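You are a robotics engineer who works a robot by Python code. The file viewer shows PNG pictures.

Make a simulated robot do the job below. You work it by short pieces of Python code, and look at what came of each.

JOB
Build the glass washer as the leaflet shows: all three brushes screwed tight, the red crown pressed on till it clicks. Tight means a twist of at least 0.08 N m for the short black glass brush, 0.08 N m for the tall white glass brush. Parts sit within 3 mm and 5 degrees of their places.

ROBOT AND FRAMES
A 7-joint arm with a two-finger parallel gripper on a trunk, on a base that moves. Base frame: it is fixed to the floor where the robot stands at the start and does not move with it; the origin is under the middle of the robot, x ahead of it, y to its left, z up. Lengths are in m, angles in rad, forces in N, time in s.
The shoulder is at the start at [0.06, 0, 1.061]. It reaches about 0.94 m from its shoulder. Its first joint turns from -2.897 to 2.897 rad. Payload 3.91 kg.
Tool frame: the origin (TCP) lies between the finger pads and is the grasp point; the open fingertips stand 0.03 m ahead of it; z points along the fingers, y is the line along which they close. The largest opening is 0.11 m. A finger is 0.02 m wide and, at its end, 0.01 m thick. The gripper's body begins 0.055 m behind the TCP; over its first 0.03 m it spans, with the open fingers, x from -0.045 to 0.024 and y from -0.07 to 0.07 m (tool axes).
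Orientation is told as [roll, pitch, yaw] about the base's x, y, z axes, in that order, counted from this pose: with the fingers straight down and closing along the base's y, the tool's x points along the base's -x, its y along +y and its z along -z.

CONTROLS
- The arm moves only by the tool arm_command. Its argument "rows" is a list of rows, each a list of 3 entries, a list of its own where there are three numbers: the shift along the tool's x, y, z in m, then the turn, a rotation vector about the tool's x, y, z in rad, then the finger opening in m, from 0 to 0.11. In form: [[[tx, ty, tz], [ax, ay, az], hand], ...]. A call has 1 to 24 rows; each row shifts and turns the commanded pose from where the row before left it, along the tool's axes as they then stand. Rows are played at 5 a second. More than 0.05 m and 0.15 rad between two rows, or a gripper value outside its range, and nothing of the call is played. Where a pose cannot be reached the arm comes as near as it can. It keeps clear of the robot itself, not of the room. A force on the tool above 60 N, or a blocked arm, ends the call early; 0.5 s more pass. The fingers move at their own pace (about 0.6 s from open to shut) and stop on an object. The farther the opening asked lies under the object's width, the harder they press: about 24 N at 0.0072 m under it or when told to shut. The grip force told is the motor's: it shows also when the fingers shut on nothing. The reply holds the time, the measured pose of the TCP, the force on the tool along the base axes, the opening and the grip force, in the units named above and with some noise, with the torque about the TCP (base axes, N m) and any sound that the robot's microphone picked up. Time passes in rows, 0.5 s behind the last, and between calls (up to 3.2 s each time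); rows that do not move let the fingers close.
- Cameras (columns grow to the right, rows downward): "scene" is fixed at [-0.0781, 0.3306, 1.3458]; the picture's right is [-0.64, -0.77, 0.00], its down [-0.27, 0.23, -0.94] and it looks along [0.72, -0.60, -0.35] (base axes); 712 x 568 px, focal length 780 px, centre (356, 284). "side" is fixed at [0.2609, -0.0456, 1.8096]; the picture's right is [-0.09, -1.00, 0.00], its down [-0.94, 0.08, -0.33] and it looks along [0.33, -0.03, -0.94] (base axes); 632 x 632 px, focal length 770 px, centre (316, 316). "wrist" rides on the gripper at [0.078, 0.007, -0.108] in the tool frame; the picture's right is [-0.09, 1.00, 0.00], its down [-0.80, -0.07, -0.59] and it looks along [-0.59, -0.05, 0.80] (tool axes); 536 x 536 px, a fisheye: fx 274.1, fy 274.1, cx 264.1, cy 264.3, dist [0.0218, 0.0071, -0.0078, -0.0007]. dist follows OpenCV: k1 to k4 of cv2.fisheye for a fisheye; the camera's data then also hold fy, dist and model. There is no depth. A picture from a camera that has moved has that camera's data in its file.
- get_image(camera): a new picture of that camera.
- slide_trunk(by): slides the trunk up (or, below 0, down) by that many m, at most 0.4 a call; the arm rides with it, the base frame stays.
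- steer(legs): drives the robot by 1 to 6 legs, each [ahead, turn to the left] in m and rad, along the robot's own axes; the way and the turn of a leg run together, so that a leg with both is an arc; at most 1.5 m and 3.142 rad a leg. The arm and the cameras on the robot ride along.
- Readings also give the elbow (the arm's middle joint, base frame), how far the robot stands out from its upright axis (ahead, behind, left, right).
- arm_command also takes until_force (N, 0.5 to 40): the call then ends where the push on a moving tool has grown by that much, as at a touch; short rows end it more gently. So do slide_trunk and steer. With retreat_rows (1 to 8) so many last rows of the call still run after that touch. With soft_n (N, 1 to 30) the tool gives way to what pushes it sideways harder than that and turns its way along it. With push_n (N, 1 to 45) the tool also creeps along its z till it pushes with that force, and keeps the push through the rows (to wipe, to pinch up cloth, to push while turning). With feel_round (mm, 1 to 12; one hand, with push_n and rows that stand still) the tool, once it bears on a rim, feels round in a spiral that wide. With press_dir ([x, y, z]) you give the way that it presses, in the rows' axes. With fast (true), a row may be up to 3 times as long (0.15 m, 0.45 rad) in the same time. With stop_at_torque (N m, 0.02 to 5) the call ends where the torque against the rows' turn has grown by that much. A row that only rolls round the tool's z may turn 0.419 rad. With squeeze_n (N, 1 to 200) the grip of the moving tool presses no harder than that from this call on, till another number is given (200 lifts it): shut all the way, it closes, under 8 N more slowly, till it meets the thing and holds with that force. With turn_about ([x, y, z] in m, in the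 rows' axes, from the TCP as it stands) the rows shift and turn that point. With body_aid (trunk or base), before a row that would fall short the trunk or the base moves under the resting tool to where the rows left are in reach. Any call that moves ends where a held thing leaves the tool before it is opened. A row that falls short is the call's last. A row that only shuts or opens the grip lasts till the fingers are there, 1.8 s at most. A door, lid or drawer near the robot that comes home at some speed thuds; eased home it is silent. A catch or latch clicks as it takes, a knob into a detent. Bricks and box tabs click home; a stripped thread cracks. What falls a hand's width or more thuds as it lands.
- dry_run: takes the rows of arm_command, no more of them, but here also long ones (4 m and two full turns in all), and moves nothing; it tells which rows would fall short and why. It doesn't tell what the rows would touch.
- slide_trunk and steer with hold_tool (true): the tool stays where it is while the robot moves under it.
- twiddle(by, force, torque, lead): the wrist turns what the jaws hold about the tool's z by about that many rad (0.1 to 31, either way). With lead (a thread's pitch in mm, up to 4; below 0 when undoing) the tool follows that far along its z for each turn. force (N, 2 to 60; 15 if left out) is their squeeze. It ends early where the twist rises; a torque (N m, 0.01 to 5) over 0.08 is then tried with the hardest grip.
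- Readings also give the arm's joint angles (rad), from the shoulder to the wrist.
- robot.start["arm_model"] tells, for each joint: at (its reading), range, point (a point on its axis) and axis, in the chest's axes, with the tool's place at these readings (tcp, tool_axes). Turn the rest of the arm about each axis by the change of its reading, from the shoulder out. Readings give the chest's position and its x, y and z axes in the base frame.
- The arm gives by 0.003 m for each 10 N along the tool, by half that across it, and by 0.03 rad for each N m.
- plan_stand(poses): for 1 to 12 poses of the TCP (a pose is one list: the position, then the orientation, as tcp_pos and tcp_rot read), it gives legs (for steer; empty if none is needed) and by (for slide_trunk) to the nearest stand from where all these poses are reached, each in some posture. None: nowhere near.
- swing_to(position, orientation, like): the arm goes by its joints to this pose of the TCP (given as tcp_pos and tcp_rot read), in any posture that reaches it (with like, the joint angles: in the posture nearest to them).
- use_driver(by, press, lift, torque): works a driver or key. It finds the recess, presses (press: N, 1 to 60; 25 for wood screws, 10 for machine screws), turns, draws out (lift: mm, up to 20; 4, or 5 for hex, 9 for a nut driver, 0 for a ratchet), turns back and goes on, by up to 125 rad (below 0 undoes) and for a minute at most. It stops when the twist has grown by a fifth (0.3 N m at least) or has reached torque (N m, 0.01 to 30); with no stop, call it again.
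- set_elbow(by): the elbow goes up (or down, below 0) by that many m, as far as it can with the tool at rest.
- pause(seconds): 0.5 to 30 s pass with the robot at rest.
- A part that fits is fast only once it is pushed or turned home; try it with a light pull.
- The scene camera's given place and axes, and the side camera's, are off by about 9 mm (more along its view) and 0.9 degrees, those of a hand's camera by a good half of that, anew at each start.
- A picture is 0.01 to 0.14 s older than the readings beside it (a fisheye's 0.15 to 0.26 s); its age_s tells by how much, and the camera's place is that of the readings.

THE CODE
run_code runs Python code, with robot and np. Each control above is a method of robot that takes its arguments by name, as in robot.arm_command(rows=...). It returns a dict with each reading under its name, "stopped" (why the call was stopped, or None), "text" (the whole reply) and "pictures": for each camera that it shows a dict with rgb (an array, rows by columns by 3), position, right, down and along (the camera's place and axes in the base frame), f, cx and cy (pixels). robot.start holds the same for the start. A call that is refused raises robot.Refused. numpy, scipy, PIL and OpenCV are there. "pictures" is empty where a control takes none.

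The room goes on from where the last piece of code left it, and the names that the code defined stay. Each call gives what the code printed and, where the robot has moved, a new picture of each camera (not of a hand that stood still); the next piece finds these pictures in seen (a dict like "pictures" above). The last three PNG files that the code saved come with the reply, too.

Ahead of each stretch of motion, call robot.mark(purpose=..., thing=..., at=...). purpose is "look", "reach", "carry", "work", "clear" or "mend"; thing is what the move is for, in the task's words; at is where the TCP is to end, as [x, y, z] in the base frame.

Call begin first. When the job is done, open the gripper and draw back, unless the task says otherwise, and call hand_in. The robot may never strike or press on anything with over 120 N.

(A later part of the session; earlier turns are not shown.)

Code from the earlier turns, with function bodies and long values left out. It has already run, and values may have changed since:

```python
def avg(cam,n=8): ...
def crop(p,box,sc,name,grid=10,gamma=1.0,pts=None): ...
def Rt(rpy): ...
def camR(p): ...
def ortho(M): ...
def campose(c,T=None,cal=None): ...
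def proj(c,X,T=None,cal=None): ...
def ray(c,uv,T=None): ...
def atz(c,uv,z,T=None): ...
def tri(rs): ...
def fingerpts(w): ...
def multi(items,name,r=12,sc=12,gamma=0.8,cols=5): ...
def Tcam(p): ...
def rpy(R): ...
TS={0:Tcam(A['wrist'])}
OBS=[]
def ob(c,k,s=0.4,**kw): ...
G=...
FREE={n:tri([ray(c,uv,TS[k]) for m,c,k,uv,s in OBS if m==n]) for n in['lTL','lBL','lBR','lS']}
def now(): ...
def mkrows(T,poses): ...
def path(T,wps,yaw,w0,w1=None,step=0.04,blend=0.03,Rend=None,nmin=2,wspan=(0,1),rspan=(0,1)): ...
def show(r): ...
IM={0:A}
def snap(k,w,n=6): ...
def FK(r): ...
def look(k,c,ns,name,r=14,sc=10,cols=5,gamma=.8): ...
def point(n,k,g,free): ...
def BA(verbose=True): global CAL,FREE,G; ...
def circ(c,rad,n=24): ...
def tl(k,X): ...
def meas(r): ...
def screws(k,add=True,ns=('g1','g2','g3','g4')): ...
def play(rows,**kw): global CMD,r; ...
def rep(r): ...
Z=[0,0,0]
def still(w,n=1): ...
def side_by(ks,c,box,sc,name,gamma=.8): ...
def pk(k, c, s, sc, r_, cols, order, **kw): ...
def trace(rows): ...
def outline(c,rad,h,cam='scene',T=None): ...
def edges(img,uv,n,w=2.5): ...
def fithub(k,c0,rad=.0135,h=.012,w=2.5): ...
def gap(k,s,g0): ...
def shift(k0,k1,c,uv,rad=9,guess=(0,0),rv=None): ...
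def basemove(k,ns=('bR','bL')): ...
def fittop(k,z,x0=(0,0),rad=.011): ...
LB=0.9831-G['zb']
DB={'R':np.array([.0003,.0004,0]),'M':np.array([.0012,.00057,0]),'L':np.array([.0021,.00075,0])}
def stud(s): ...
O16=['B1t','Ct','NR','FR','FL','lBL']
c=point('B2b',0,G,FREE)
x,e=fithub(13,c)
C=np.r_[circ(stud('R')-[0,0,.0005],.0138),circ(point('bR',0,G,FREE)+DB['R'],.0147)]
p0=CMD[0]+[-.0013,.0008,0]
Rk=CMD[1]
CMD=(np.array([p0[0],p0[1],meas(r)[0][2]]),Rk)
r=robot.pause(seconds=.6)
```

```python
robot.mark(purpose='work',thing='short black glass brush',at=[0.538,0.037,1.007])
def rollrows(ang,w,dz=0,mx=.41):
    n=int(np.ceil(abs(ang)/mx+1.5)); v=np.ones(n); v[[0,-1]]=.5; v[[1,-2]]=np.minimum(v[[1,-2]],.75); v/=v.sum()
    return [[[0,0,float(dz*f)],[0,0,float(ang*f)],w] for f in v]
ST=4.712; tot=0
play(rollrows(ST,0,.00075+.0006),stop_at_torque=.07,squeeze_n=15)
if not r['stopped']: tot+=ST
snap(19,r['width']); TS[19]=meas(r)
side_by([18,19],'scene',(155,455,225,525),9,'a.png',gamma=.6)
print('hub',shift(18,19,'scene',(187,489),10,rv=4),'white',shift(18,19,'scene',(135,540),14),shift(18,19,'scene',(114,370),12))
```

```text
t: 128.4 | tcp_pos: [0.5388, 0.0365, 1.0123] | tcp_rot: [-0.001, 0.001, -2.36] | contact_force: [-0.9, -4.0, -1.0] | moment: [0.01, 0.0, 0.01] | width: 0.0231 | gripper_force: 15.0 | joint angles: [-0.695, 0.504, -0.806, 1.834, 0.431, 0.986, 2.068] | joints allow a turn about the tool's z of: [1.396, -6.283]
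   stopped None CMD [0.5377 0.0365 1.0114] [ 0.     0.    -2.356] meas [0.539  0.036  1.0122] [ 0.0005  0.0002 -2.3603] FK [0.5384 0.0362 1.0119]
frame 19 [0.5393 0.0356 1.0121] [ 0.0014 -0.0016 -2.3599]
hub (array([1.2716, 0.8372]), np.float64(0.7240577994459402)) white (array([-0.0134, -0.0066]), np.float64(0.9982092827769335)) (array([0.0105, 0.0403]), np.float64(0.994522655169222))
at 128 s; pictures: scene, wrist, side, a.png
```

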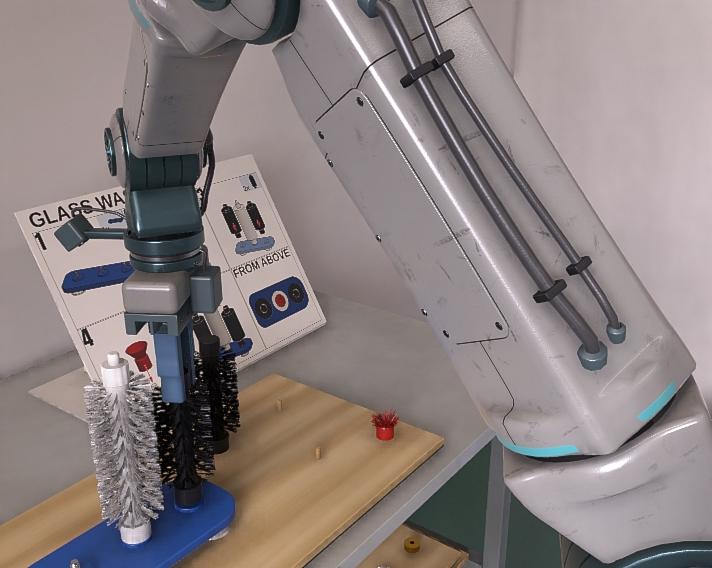

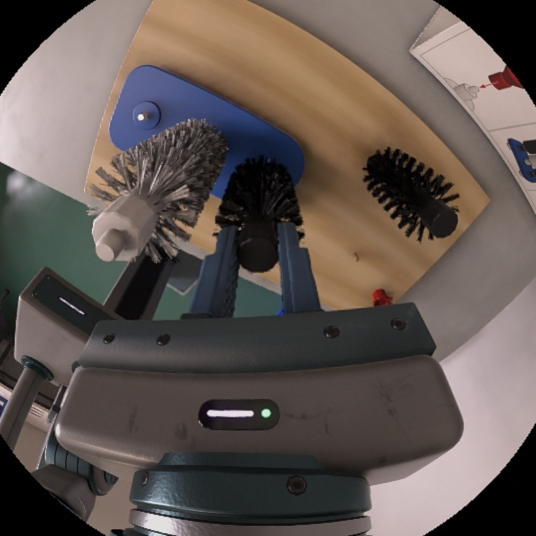

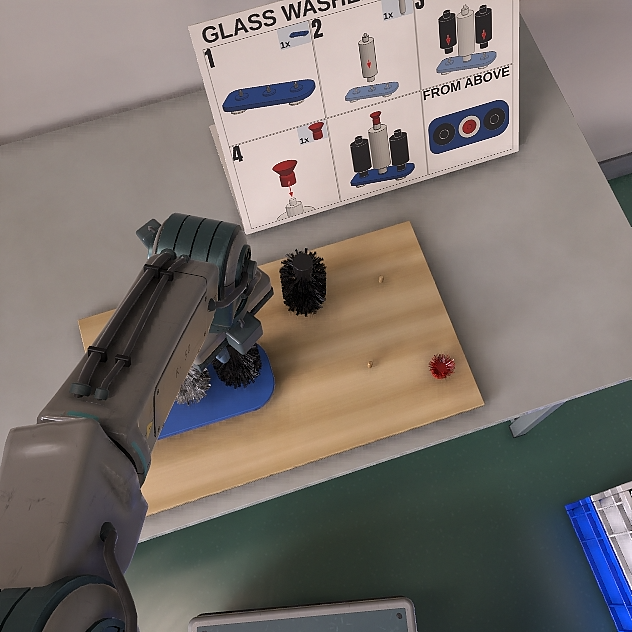

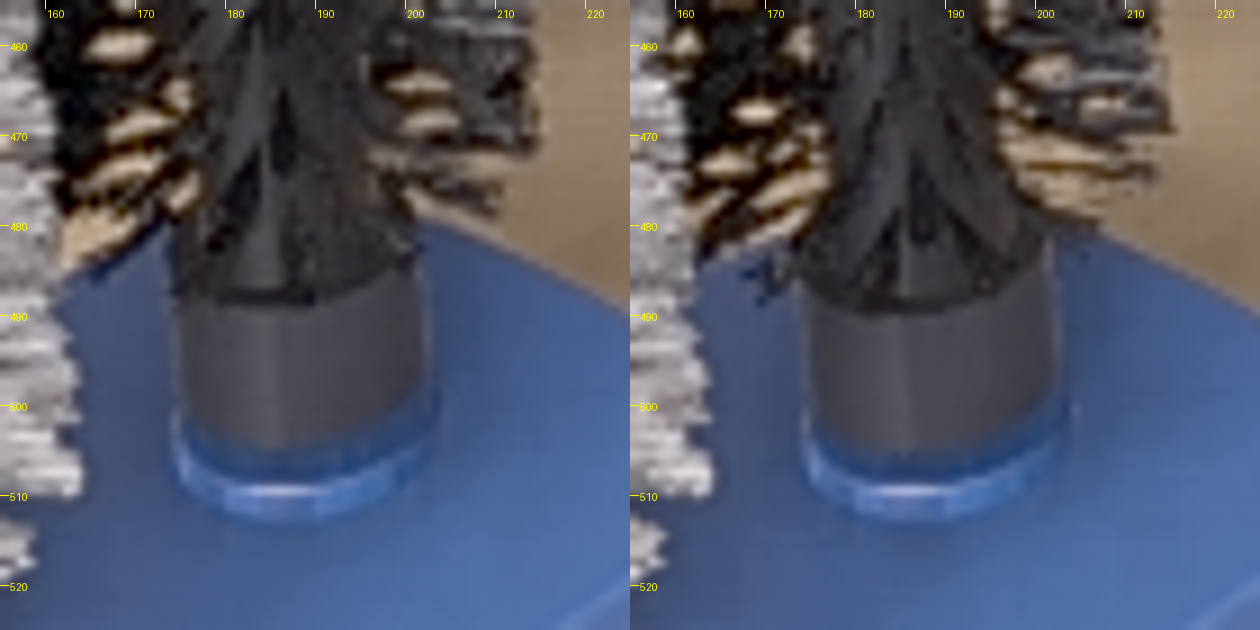

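```python
def rewind(ang=ST,w=.033):
    play(still(w,1)+rollrows(-ang,w)+still(w,1)+still(0,1),squeeze_n=15); return not r['stopped'] and .02<r['width']<.025
def brief(r): print('t',r['t'],'F',r['contact_force'],'M',r['moment'],'w',r['width'],r['gripper_force'],'yaw',r['tcp_rot'],r['tcp_pos'],r['stopped'],[l for l in r['text'].split('\n') if 'sound' in l or 'heard' in l])
_rep=rep; rep=brief
for i in range(3):
    if not rewind(): break
    if i==0: snap(20,r['width'])
    play(rollrows(ST,0,.00075),stop_at_torque=.07)
    if r['stopped']: break
    tot+=ST
    if np.linalg.norm(r['contact_force'])>10: break
rep=_rep
print(tot)
snap(21,r['width']); TS[21]=meas(r)
side_by([19,20,21],'scene',(165,470,215,520),9,'a.png',gamma=.6)
print('hub',shift(18,21,'scene',(187,489),10,rv=4,guess=(0,2)),'white',shift(18,21,'scene',(135,540),14),shift(18,21,'scene',(114,370),12))
```

```text
t 133.0 F [-0.2, -0.6, 0.2] M [0.02, 0.0, 0.0] w 0.0231 14.1 yaw [-0.003, 0.0, 2.359] [0.5384, 0.0367, 1.0121] None []
frame 20 [0.5387 0.0359 1.0121] [0.     0.0012 2.3596]
t 136.2 F [0.8, -3.8, 0.0] M [0.02, -0.04, 0.03] w 0.0231 13.7 yaw [-0.001, 0.003, -2.364] [0.5389, 0.037, 1.0106] None []
t 140.5 F [0.0, 0.5, 0.9] M [-0.01, 0.01, -0.03] w 0.023 13.4 yaw [-0.002, 0.002, 2.36] [0.5389, 0.0384, 1.0098] None []
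t 143.6 F [-0.6, -3.8, 0.0] M [0.07, 0.01, 0.02] w 0.023 13.5 yaw [-0.002, -0.004, -2.362] [0.5395, 0.0355, 1.009] None []
t 148.2 F [-0.3, -0.3, 0.5] M [0.03, -0.02, -0.01] w 0.023 13.3 yaw [-0.001, 0.004, 2.362] [0.5389, 0.0372, 1.0104] None []
t 151.2 F [0.0, -3.9, 1.3] M [0.04, 0.03, -0.01] w 0.0229 14.1 yaw [-0.002, -0.001, -2.364] [0.54, 0.0358, 1.0079] None []
18.848
frame 21 [0.5381 0.0351 1.0085] [-0.0014 -0.004  -2.3634]
hub (array([-0.103 ,  2.2256]), np.float64(0.7781912018727917)) white (array([ 0.7467, -0.8603]), np.float64(0.9763108834972279)) (array([ 0.6888, -0.6053]), np.float64(0.9743531600875583))
at 151 s; pictures: scene, wrist, side, a.png
```

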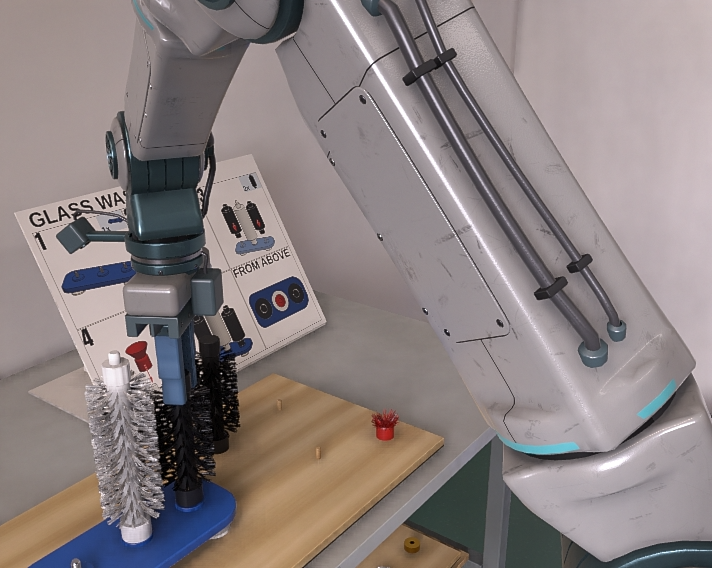

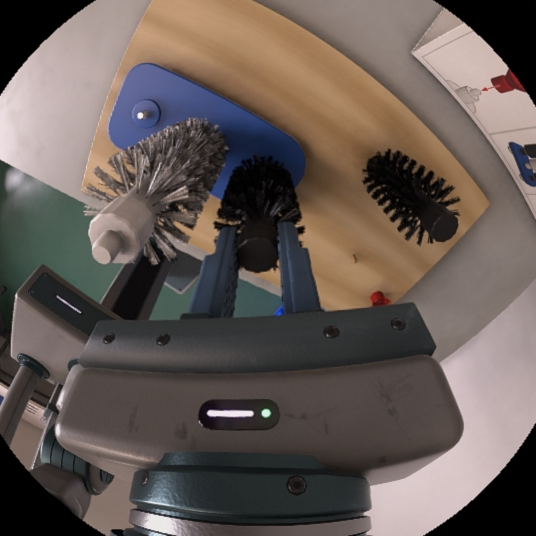

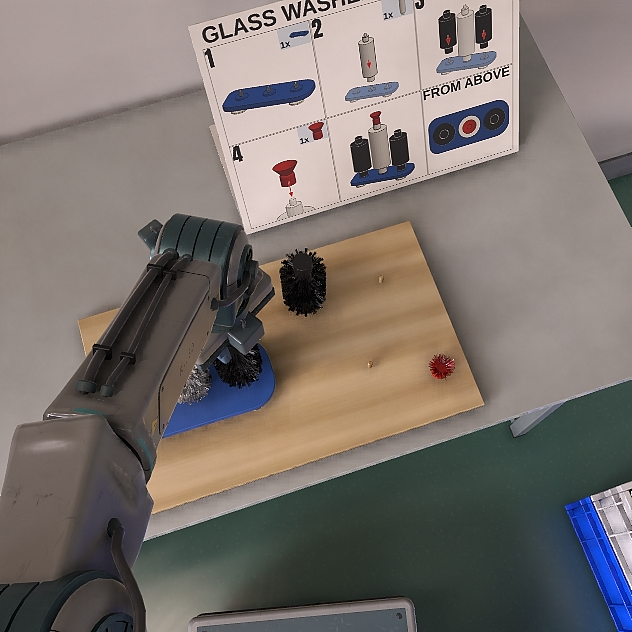

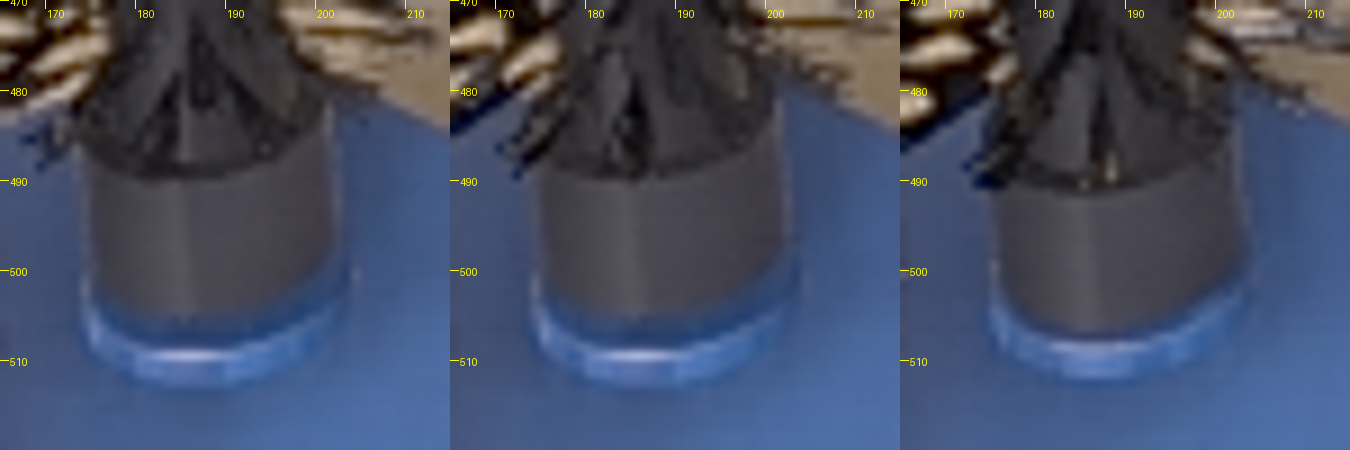

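```python
rep=brief
if rewind():
    play(rollrows(ST,0,.0006,mx=.21),stop_at_torque=.06)
    if not r['stopped']: tot+=ST
rep=_rep
print(tot)
snap(22,r['width']); TS[22]=meas(r)
side_by([18,21,22],'scene',(165,470,215,520),9,'a.png',gamma=.6)
print('hub',shift(18,22,'scene',(187,489),10,rv=4,guess=(0,2)),'boss',shift(18,22,'scene',(187,512),10,rv=3),'white',shift(18,22,'scene',(135,540),14),shift(18,22,'scene',(114,370),12))
```

```text
t 155.7 F [0.4, -0.3, -0.3] M [0.02, 0.01, 0.04] w 0.0229 13.0 yaw [0.001, 0.002, 2.359] [0.5386, 0.036, 1.0088] None []
t 160.9 F [0.6, -5.6, 0.5] M [-0.01, 0.02, 0.02] w 0.0229 13.4 yaw [0.006, -0.002, -2.361] [0.5388, 0.0339, 1.0073] None []
23.56
frame 22 [0.5373 0.0343 1.0092] [ 0.0049 -0.003  -2.3622]
hub (array([-0.6508,  2.3049]), np.float64(0.7664932499818696)) boss (array([ 1.8741, -1.3917]), np.float64(0.9184492064133076)) white (array([ 1.3302, -1.3737]), np.float64(0.9719533704289892)) (array([ 0.7184, -0.9112]), np.float64(0.9758410191472014))
at 161 s; pictures: scene, wrist, side, a.png
```

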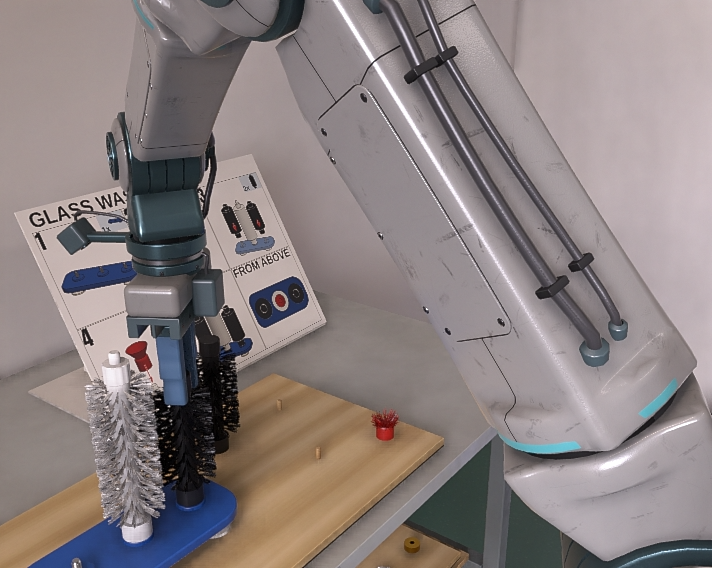

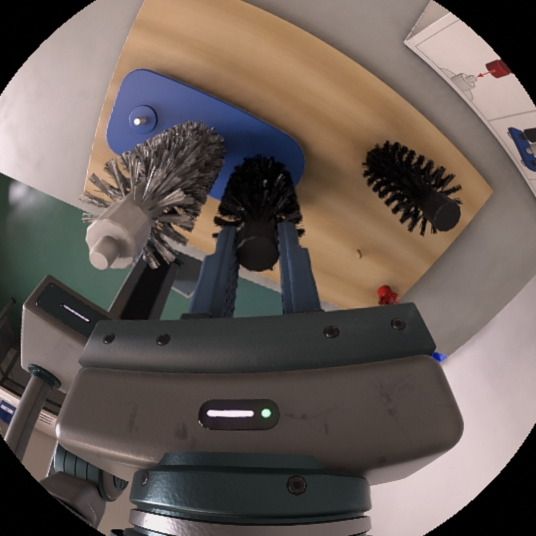

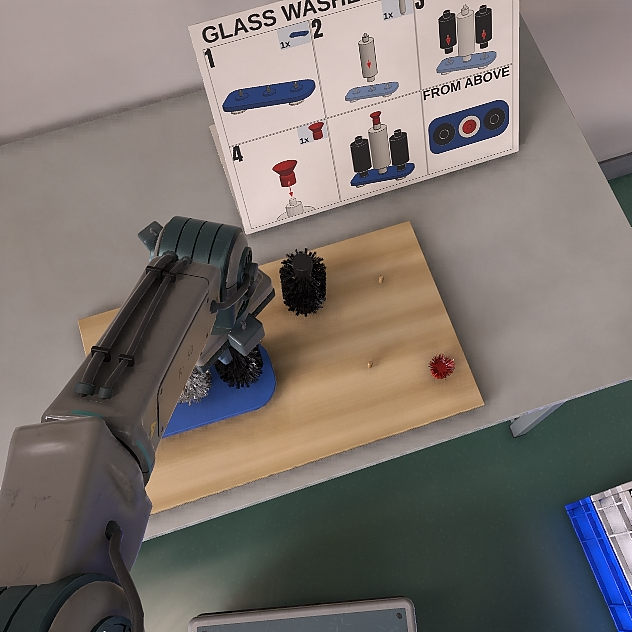

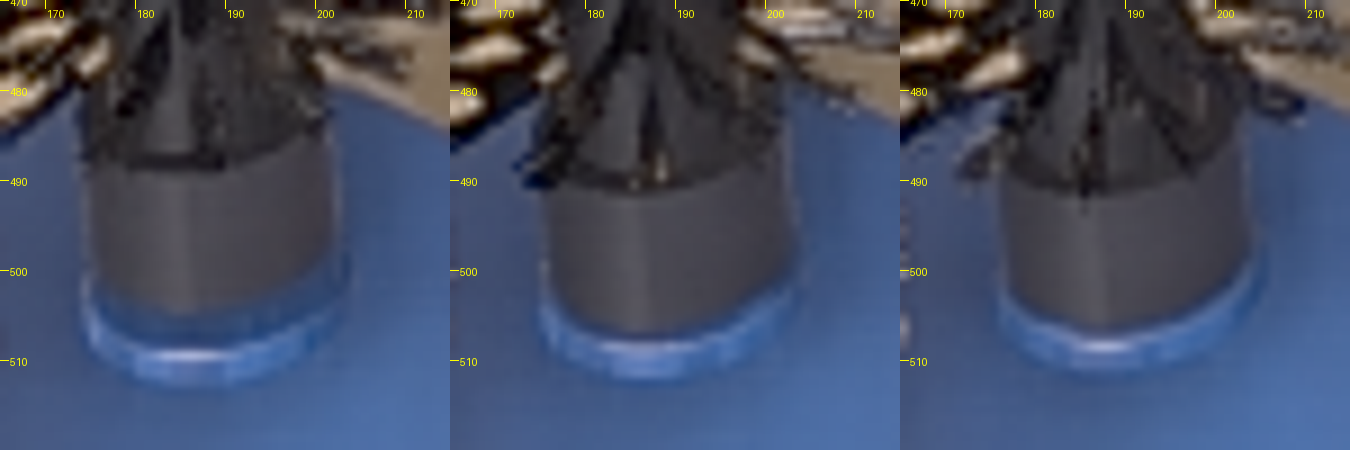

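```python
play(still(.033,1)+rollrows(-4.189,.033)+still(.033,2))
snap(23,r['width']); TS[23]=meas(r)
zt=TS[23][0][2]-(G['zb']+G['hboss']+G['hB']+.002); print(zt)
w=fittop(23,.0095)
print('boss',shift(18,23,'scene',(187,512),10,rv=3),'white',shift(18,23,'scene',(135,540),14),shift(18,23,'scene',(114,370),12))
side_by([18,22,23],'scene',(165,470,215,520),9,'b.png',gamma=.6)
```

```text
t: 165.4 | tcp_pos: [0.5394, 0.0372, 1.0079] | tcp_rot: [-0.005, 0.003, 1.838] | contact_force: [0.3, -0.2, 0.4] | mean force: [0.3, 0.14, -0.06] | moment: [0.02, -0.01, -0.01] | width: 0.033 | gripper_force: 0.1 | joint angles: [0.014, 0.393, 0.117, 1.841, -0.061, 0.904, -1.707] | joints allow a turn about the tool's z of: [5.585, -2.094]
   stopped None CMD [0.5377 0.0365 1.0086] [0.    0.    1.833] meas [0.5386 0.0373 1.0084] [-0.0056  0.0034  1.8383] FK [0.5384 0.0388 1.0084]
frame 23 [0.5378 0.0374 1.0088] [-0.0056  0.0029  1.8384]
0.009110109680687928
top in tool mm [ 2.7516 -0.7262 10.9923] world [ 1.4277 -2.4617  0.0134]
boss (array([ 2.3205, -1.0267]), np.float64(0.9233569005851124)) white (array([ 1.4684, -1.1755]), np.float64(0.9757707400670368)) (array([ 1.5026, -0.8333]), np.float64(0.9553024528264369))
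at 165 s; pictures: scene, wrist, side, a.png, b.png
```

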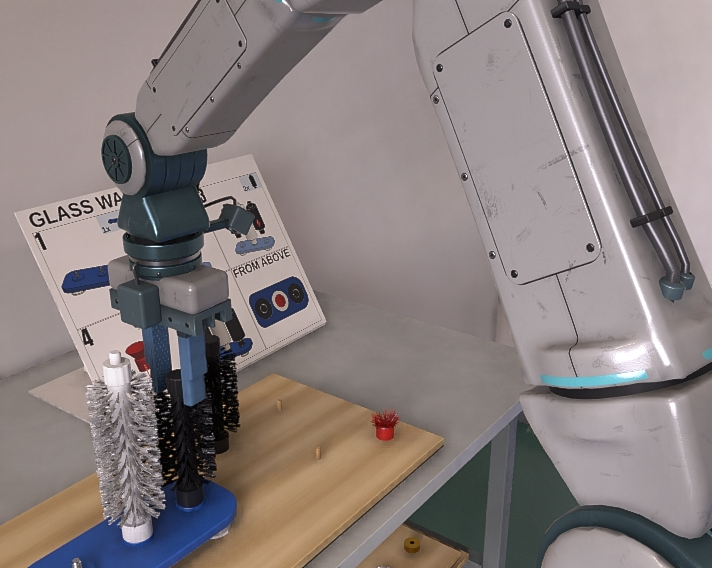

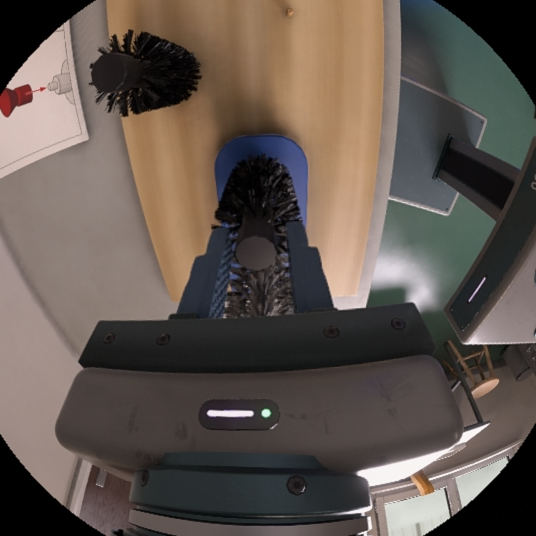

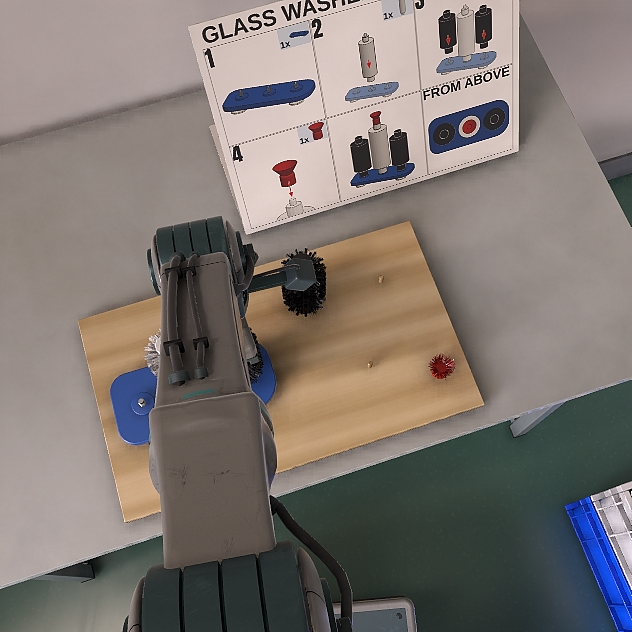

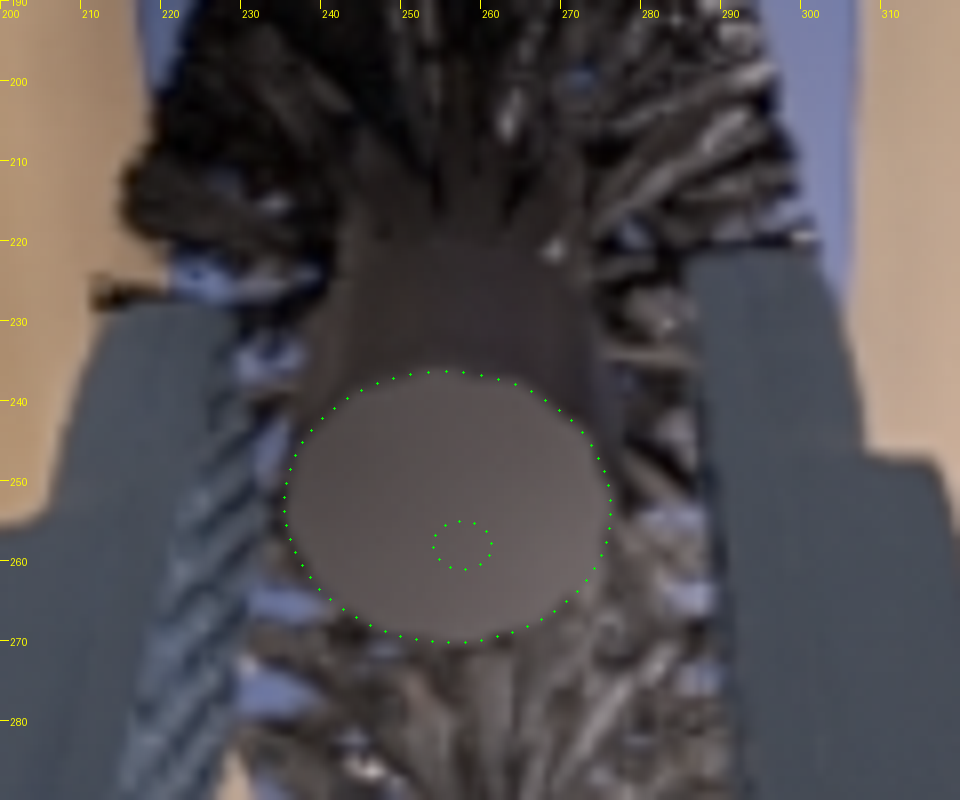

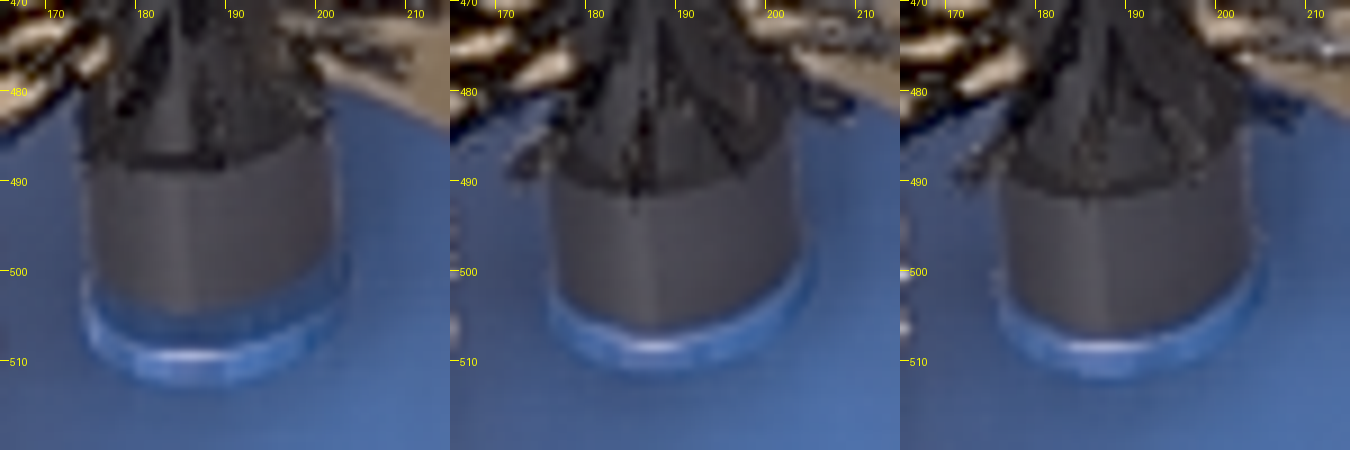

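```python
rep=brief
play(mkrows(CMD,[(CMD[0]+[.0014,-.002,0],CMD[1],.033)])+still(0,2),squeeze_n=15)
S2=3.665
play(rollrows(S2,0,.0005,mx=.165),stop_at_torque=.06)
if not r['stopped']:
    tot+=S2
    if rewind(S2):
        play(rollrows(S2,0,.0005,mx=.165),stop_at_torque=.06)
        if not r['stopped']: tot+=S2
rep=_rep; rep(r)
print(tot, tot+1.833-r['tcp_rot'][2])
snap(24,r['width']); TS[24]=meas(r)
print('white',shift(23,24,'scene',(136,539),14),shift(23,24,'scene',(115,369),12))
side_by([23,24],'scene',(165,470,215,520),9,'b.png',gamma=.6)
side_by([23,24],'wrist',(215,190,305,285),7,'a.png',gamma=.5)
```

```text
t 166.5 F [-0.2, 0.3, -0.2] M [0.04, 0.0, 0.0] w 0.023 13.7 yaw [-0.005, 0.003, 1.837] [0.5397, 0.0349, 1.0093] None []
t 170.7 F [-0.6, -1.8, -0.7] M [-0.03, 0.01, -0.1] w 0.023 13.5 yaw [-0.003, -0.002, -0.827] [0.5403, 0.0341, 1.0083] stopped in row 19: the torque grew by the amount asked; the commanded pose is now the measured one []
t: 170.7 | tcp_pos: [0.5403, 0.0341, 1.0083] | tcp_rot: [-0.003, -0.002, -0.827] | contact_force: [-0.6, -1.8, -0.7] | moment: [-0.03, 0.01, -0.1] | width: 0.023 | gripper_force: 13.5 | joint angles: [-0.391, 0.426, -0.401, 1.831, 0.199, 0.929, 0.728] | joints allow a turn about the tool's z of: [2.967, -4.712] | stopped in row 19: the torque grew by the amount asked; the commanded pose is now the measured one
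   stopped stopped in row 19: the torque grew by the amount asked; the commanded pose is now the measured one CMD [0.5391 0.0345 1.0081] [ 0.     0.    -1.832] meas [0.5405 0.0337 1.0082] [-0.0036 -0.0013 -0.826 ] FK [0.5401 0.0351 1.0078]
23.56 26.22
frame 24 [0.5407 0.0333 1.0081] [-0.0024 -0.0025 -0.8246]
white (array([-0.116 , -0.1698]), np.float64(0.9867938485959387)) (array([-0.0584, -0.1957]), np.float64(0.9809418805607614))
at 171 s; pictures: scene, wrist, side, b.png, a.png
```

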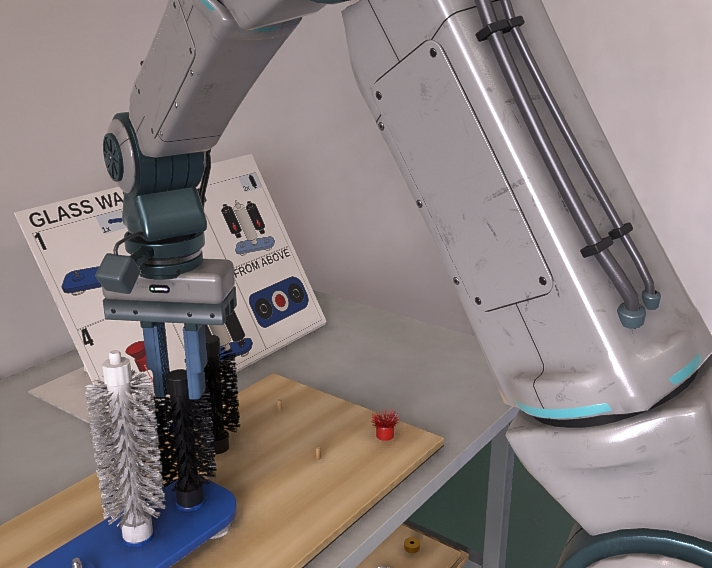

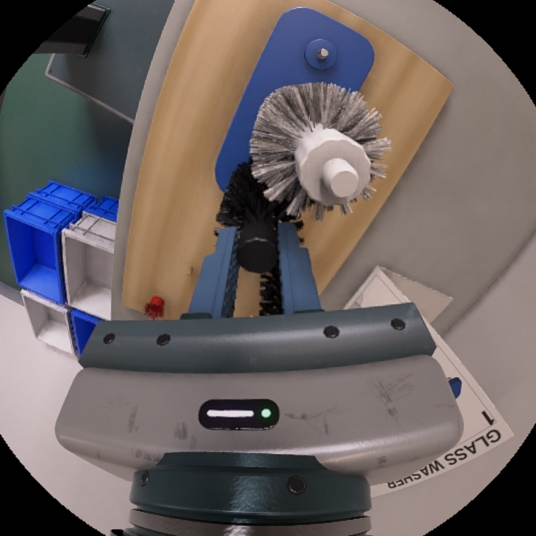

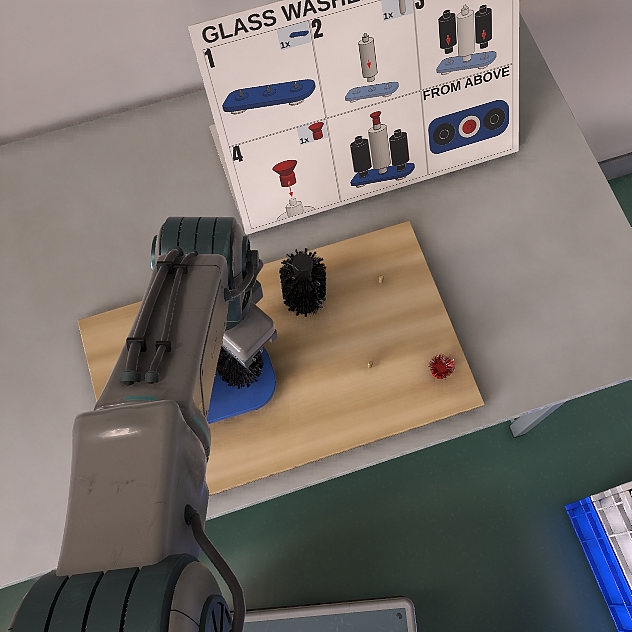

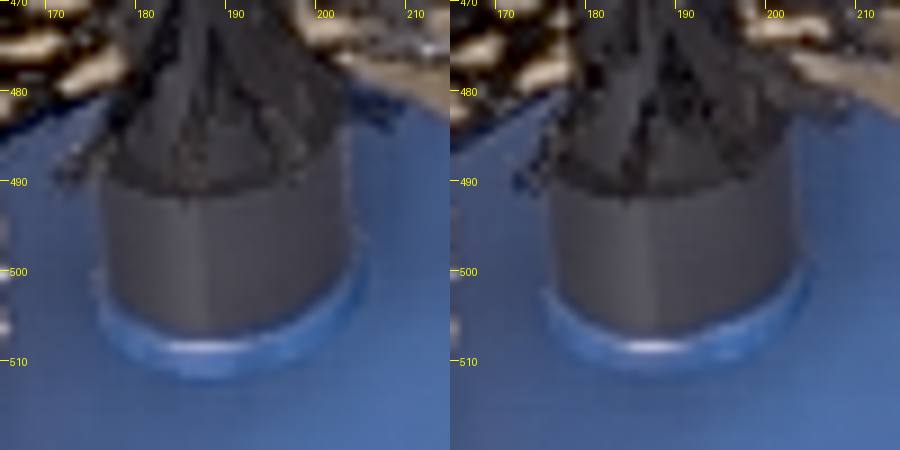

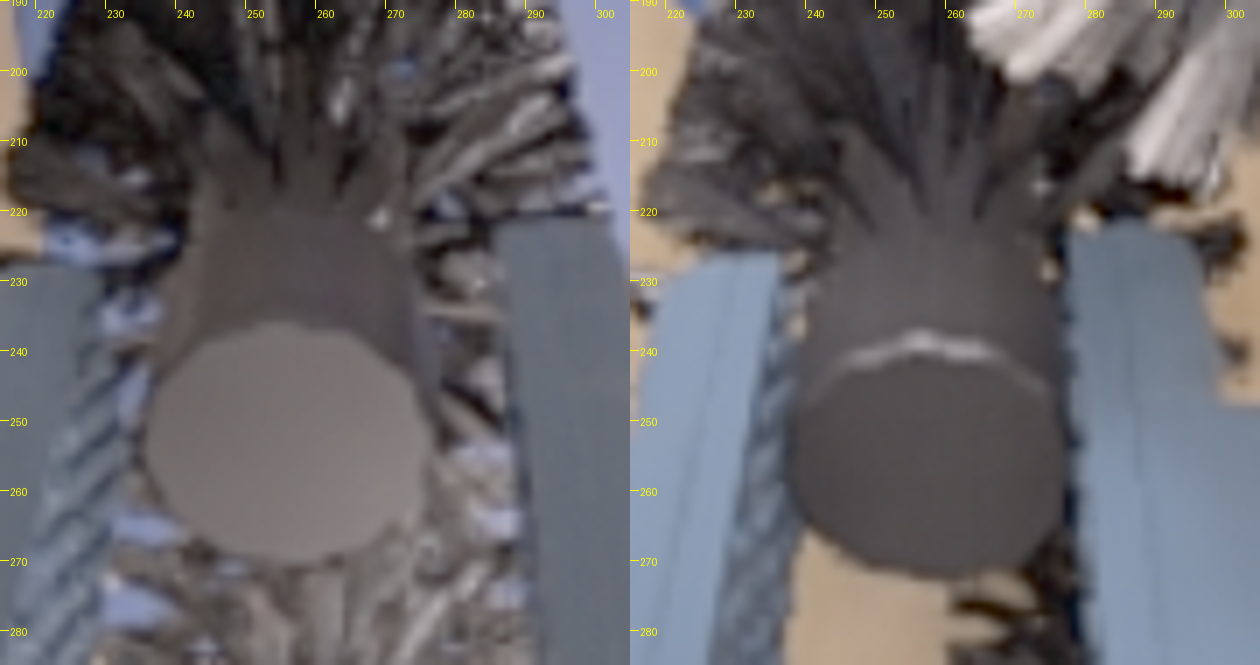

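```python
CMD=meas(r)
def mz(n=2):
    global r
    v=[r['moment'][2]]
    for i in range(n): r=robot.pause(seconds=.5); v.append(r['moment'][2])
    print('  Mz',v,np.mean(v)); return np.mean(v)
rep=brief
play([[Z,[0,0,.012],0]]*3,squeeze_n=200,stop_at_torque=.3)
m=mz(3)
rep=_rep
```

```text
t 171.5 F [-0.4, -0.4, 0.0] M [-0.02, 0.03, 0.09] w 0.023 23.1 yaw [-0.003, -0.001, -0.852] [0.5403, 0.0341, 1.0083] None []
  Mz [0.09, 0.09, 0.08, 0.1] 0.09
at 173 s; pictures: scene, wrist, side
```

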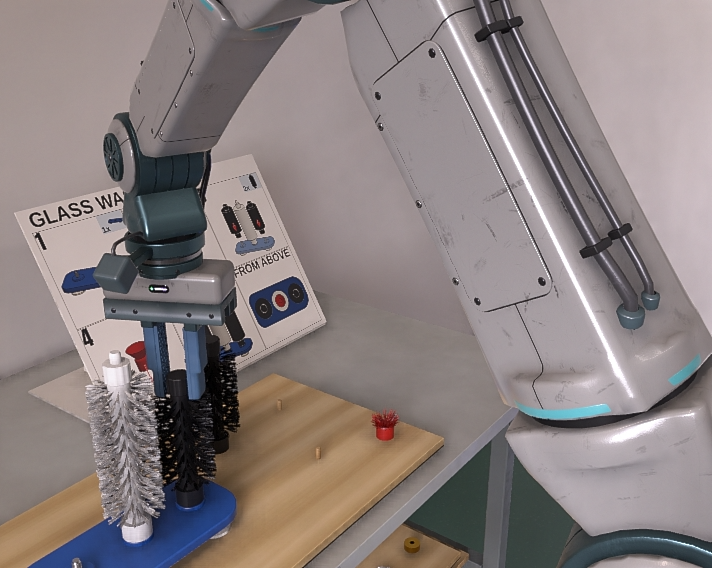

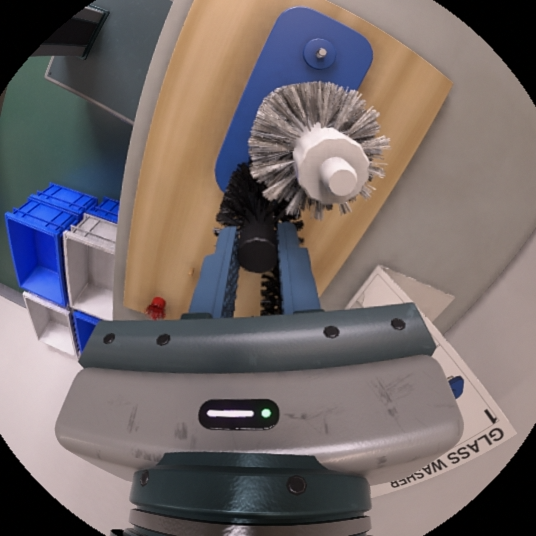

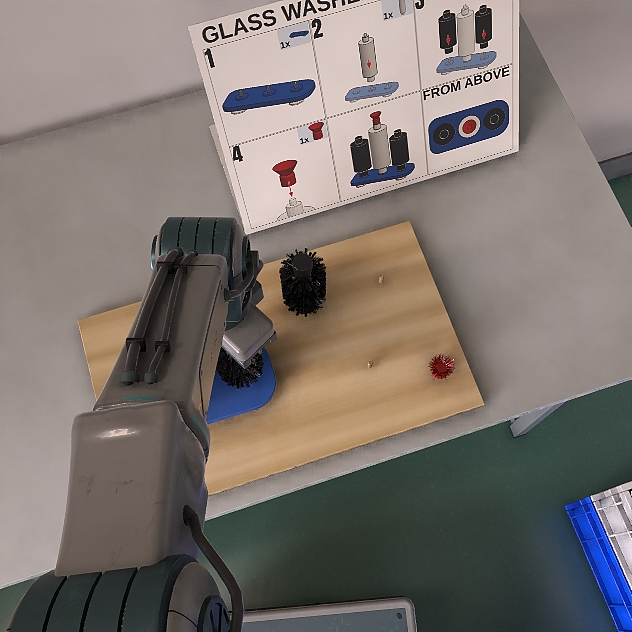

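```python
rep=brief
snap(25,r['width'])
play([[Z,[0,0,.02],0]]*3)
m=mz(3)
rep=_rep
snap(26,r['width'])
print('white',shift(25,26,'scene',(136,539),14),shift(25,26,'scene',(115,369),12))
side_by([25,26],'wrist',(215,160,305,285),7,'a.png',gamma=.5)
```

```text
frame 25 [0.5404 0.034  1.0071] [-0.0026 -0.003  -0.8528]
t 173.8 F [0.0, -0.7, 0.2] M [0.0, 0.03, 0.15] w 0.023 23.5 yaw [0.0, -0.002, -0.914] [0.5403, 0.034, 1.0083] None []
  Mz [0.15, 0.11, 0.09, 0.11] 0.11499999999999999
frame 26 [0.541  0.0335 1.0084] [-0.0017 -0.001  -0.9137]
white (array([ 0.0035, -0.0064]), np.float64(0.999580146649479)) (array([-0.0395,  0.0043]), np.float64(0.9979307911037542))
at 175 s; pictures: scene, wrist, side, a.png
```

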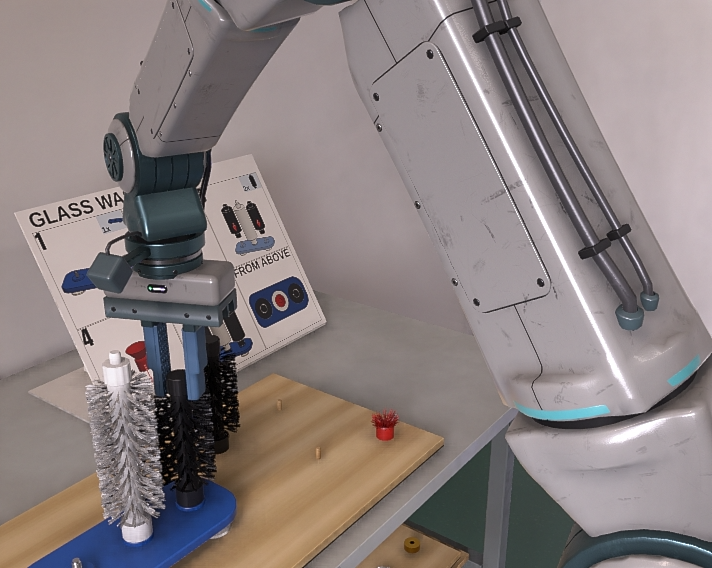

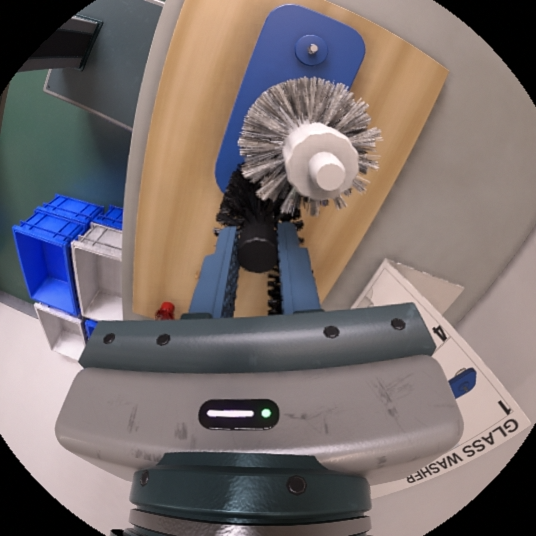

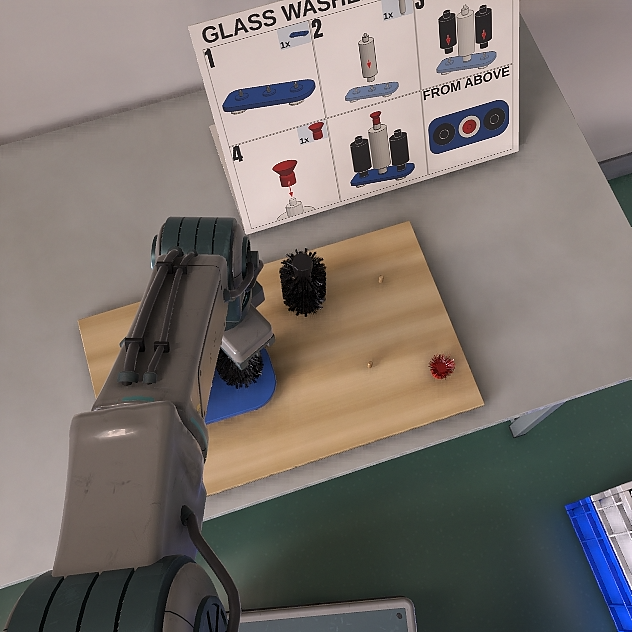

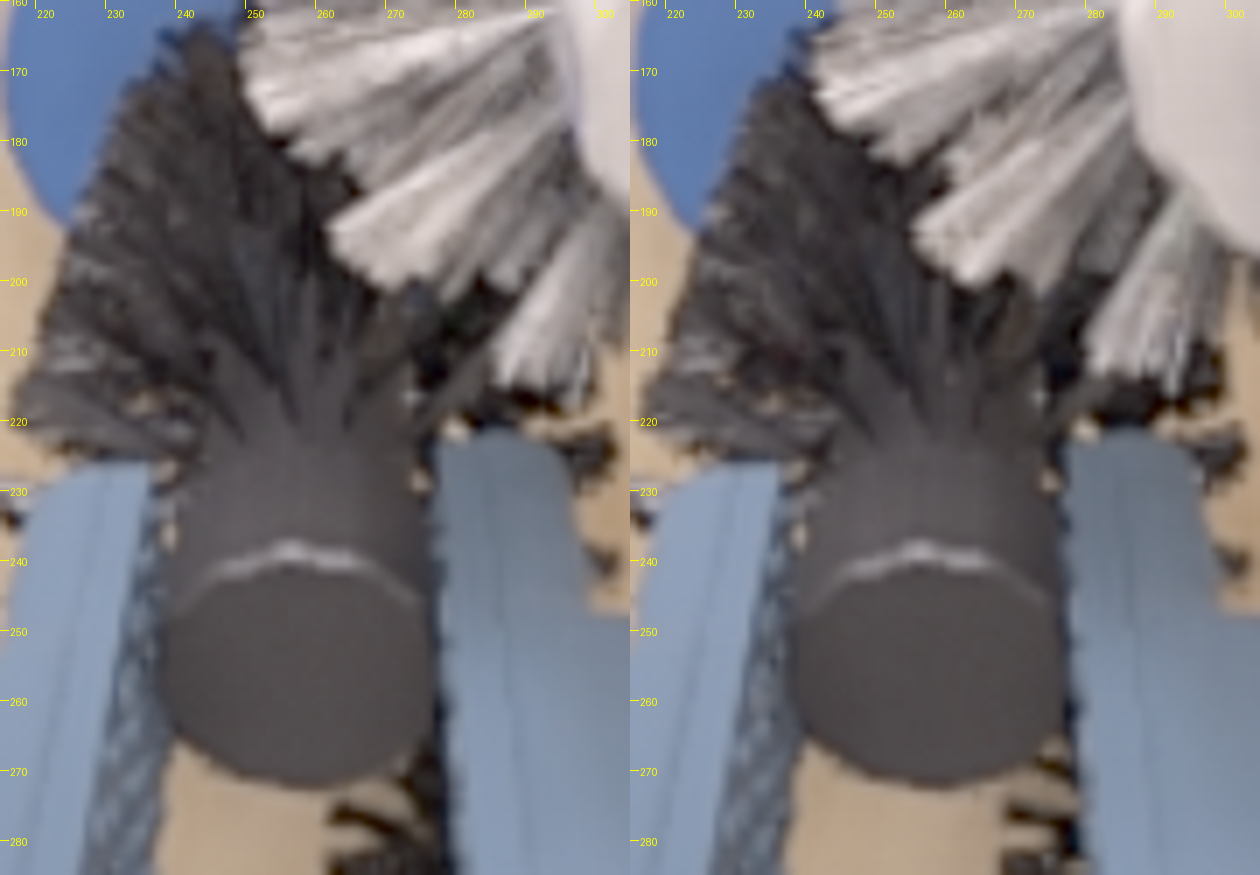

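```python
rep=brief
play([[Z,[0,0,.025],0]]*3)
m=mz(2)
rep=_rep; rep(r)
snap(27,r['width']); TS[27]=meas(r)
print('white',shift(26,27,'scene',(136,539),14))
```

```text
t 176.1 F [-0.1, -1.4, -0.1] M [0.04, -0.02, 0.13] w 0.023 23.6 yaw [-0.002, -0.002, -0.984] [0.5403, 0.034, 1.0083] None []
  Mz [0.13, 0.12, 0.08] 0.11
t: 177.1 | tcp_pos: [0.5403, 0.034, 1.0083] | tcp_rot: [-0.002, -0.002, -0.986] | contact_force: [0.0, -0.8, -0.8] | mean force: [-0.28, -0.8, 0.28] | moment: [-0.02, -0.01, 0.08] | width: 0.023 | gripper_force: 24.0 | joint angles: [-0.415, 0.429, -0.433, 1.831, 0.216, 0.93, 0.871]
   stopped None CMD [0.5405 0.0337 1.0082] [-0.0033 -0.0019 -0.997 ] meas [0.5406 0.0335 1.0082] [-0.0026 -0.0019 -0.985 ] FK [0.5405 0.0346 1.0085]
frame 27 [0.5409 0.0331 1.0081] [-0.0029 -0.0023 -0.9842]
white (array([-0.0068,  0.0246]), np.float64(0.9972421177185544))
at 177 s; pictures: scene, wrist, side
```

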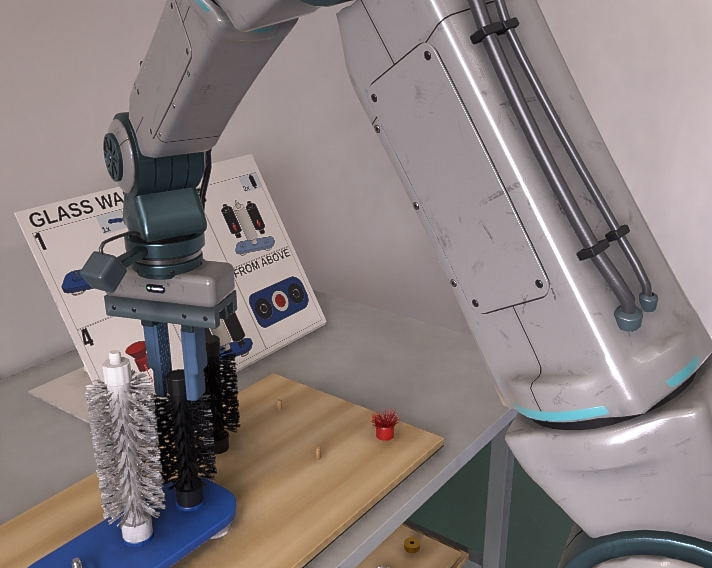

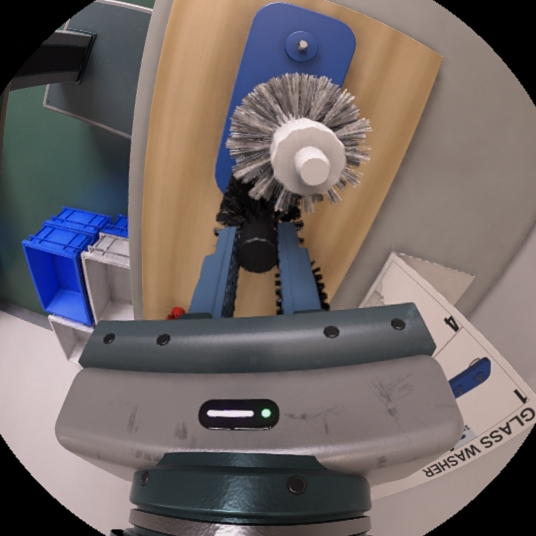

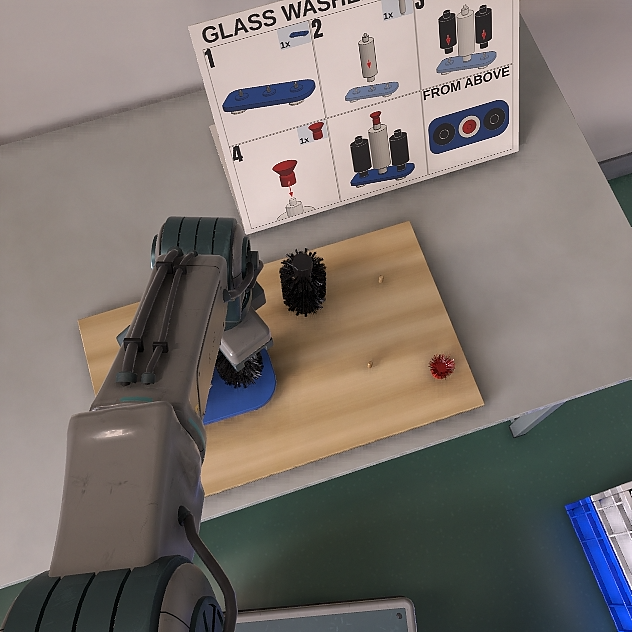

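```python
rep=brief
play([[Z,[0,0,a],0] for a in(.035,.04,.04,.035)])
m=mz(3)
rep=_rep; rep(r)
snap(27,r['width']); TS[27]=meas(r)
print('white',shift(26,27,'scene',(136,539),14), 'slip',shift(26,27,'wrist',(238,212),10))
```

```text
t 178.2 F [2.3, -2.0, 0.4] M [0.0, 0.02, 0.33] w 0.023 23.7 yaw [-0.002, -0.002, -1.134] [0.5398, 0.0341, 1.0082] None []
  Mz [0.33, 0.28, 0.25, 0.26] 0.28
t: 179.7 | tcp_pos: [0.5409, 0.0342, 1.0083] | tcp_rot: [-0.002, -0.002, -1.136] | contact_force: [1.0, -2.2, 0.1] | mean force: [0.5, -2.14, 0.15] | moment: [-0.01, -0.01, 0.26] | width: 0.0226 | gripper_force: 23.7 | joint angles: [-0.442, 0.431, -0.464, 1.834, 0.232, 0.932, 1.007]
   stopped None CMD [0.5405 0.0337 1.0082] [-0.003  -0.0023 -1.147 ] meas [0.5405 0.0349 1.008 ] [-0.002  -0.0021 -1.1336] FK [0.5397 0.0357 1.0087]
frame 27 [0.54   0.0355 1.0078] [-0.0016 -0.0031 -1.1328]
white (array([0.0749, 0.099 ]), np.float64(0.992792265466449)) slip (array([-0.3606,  0.4305]), np.float64(0.4075411253702619))
at 180 s; pictures: scene, wrist, side
```

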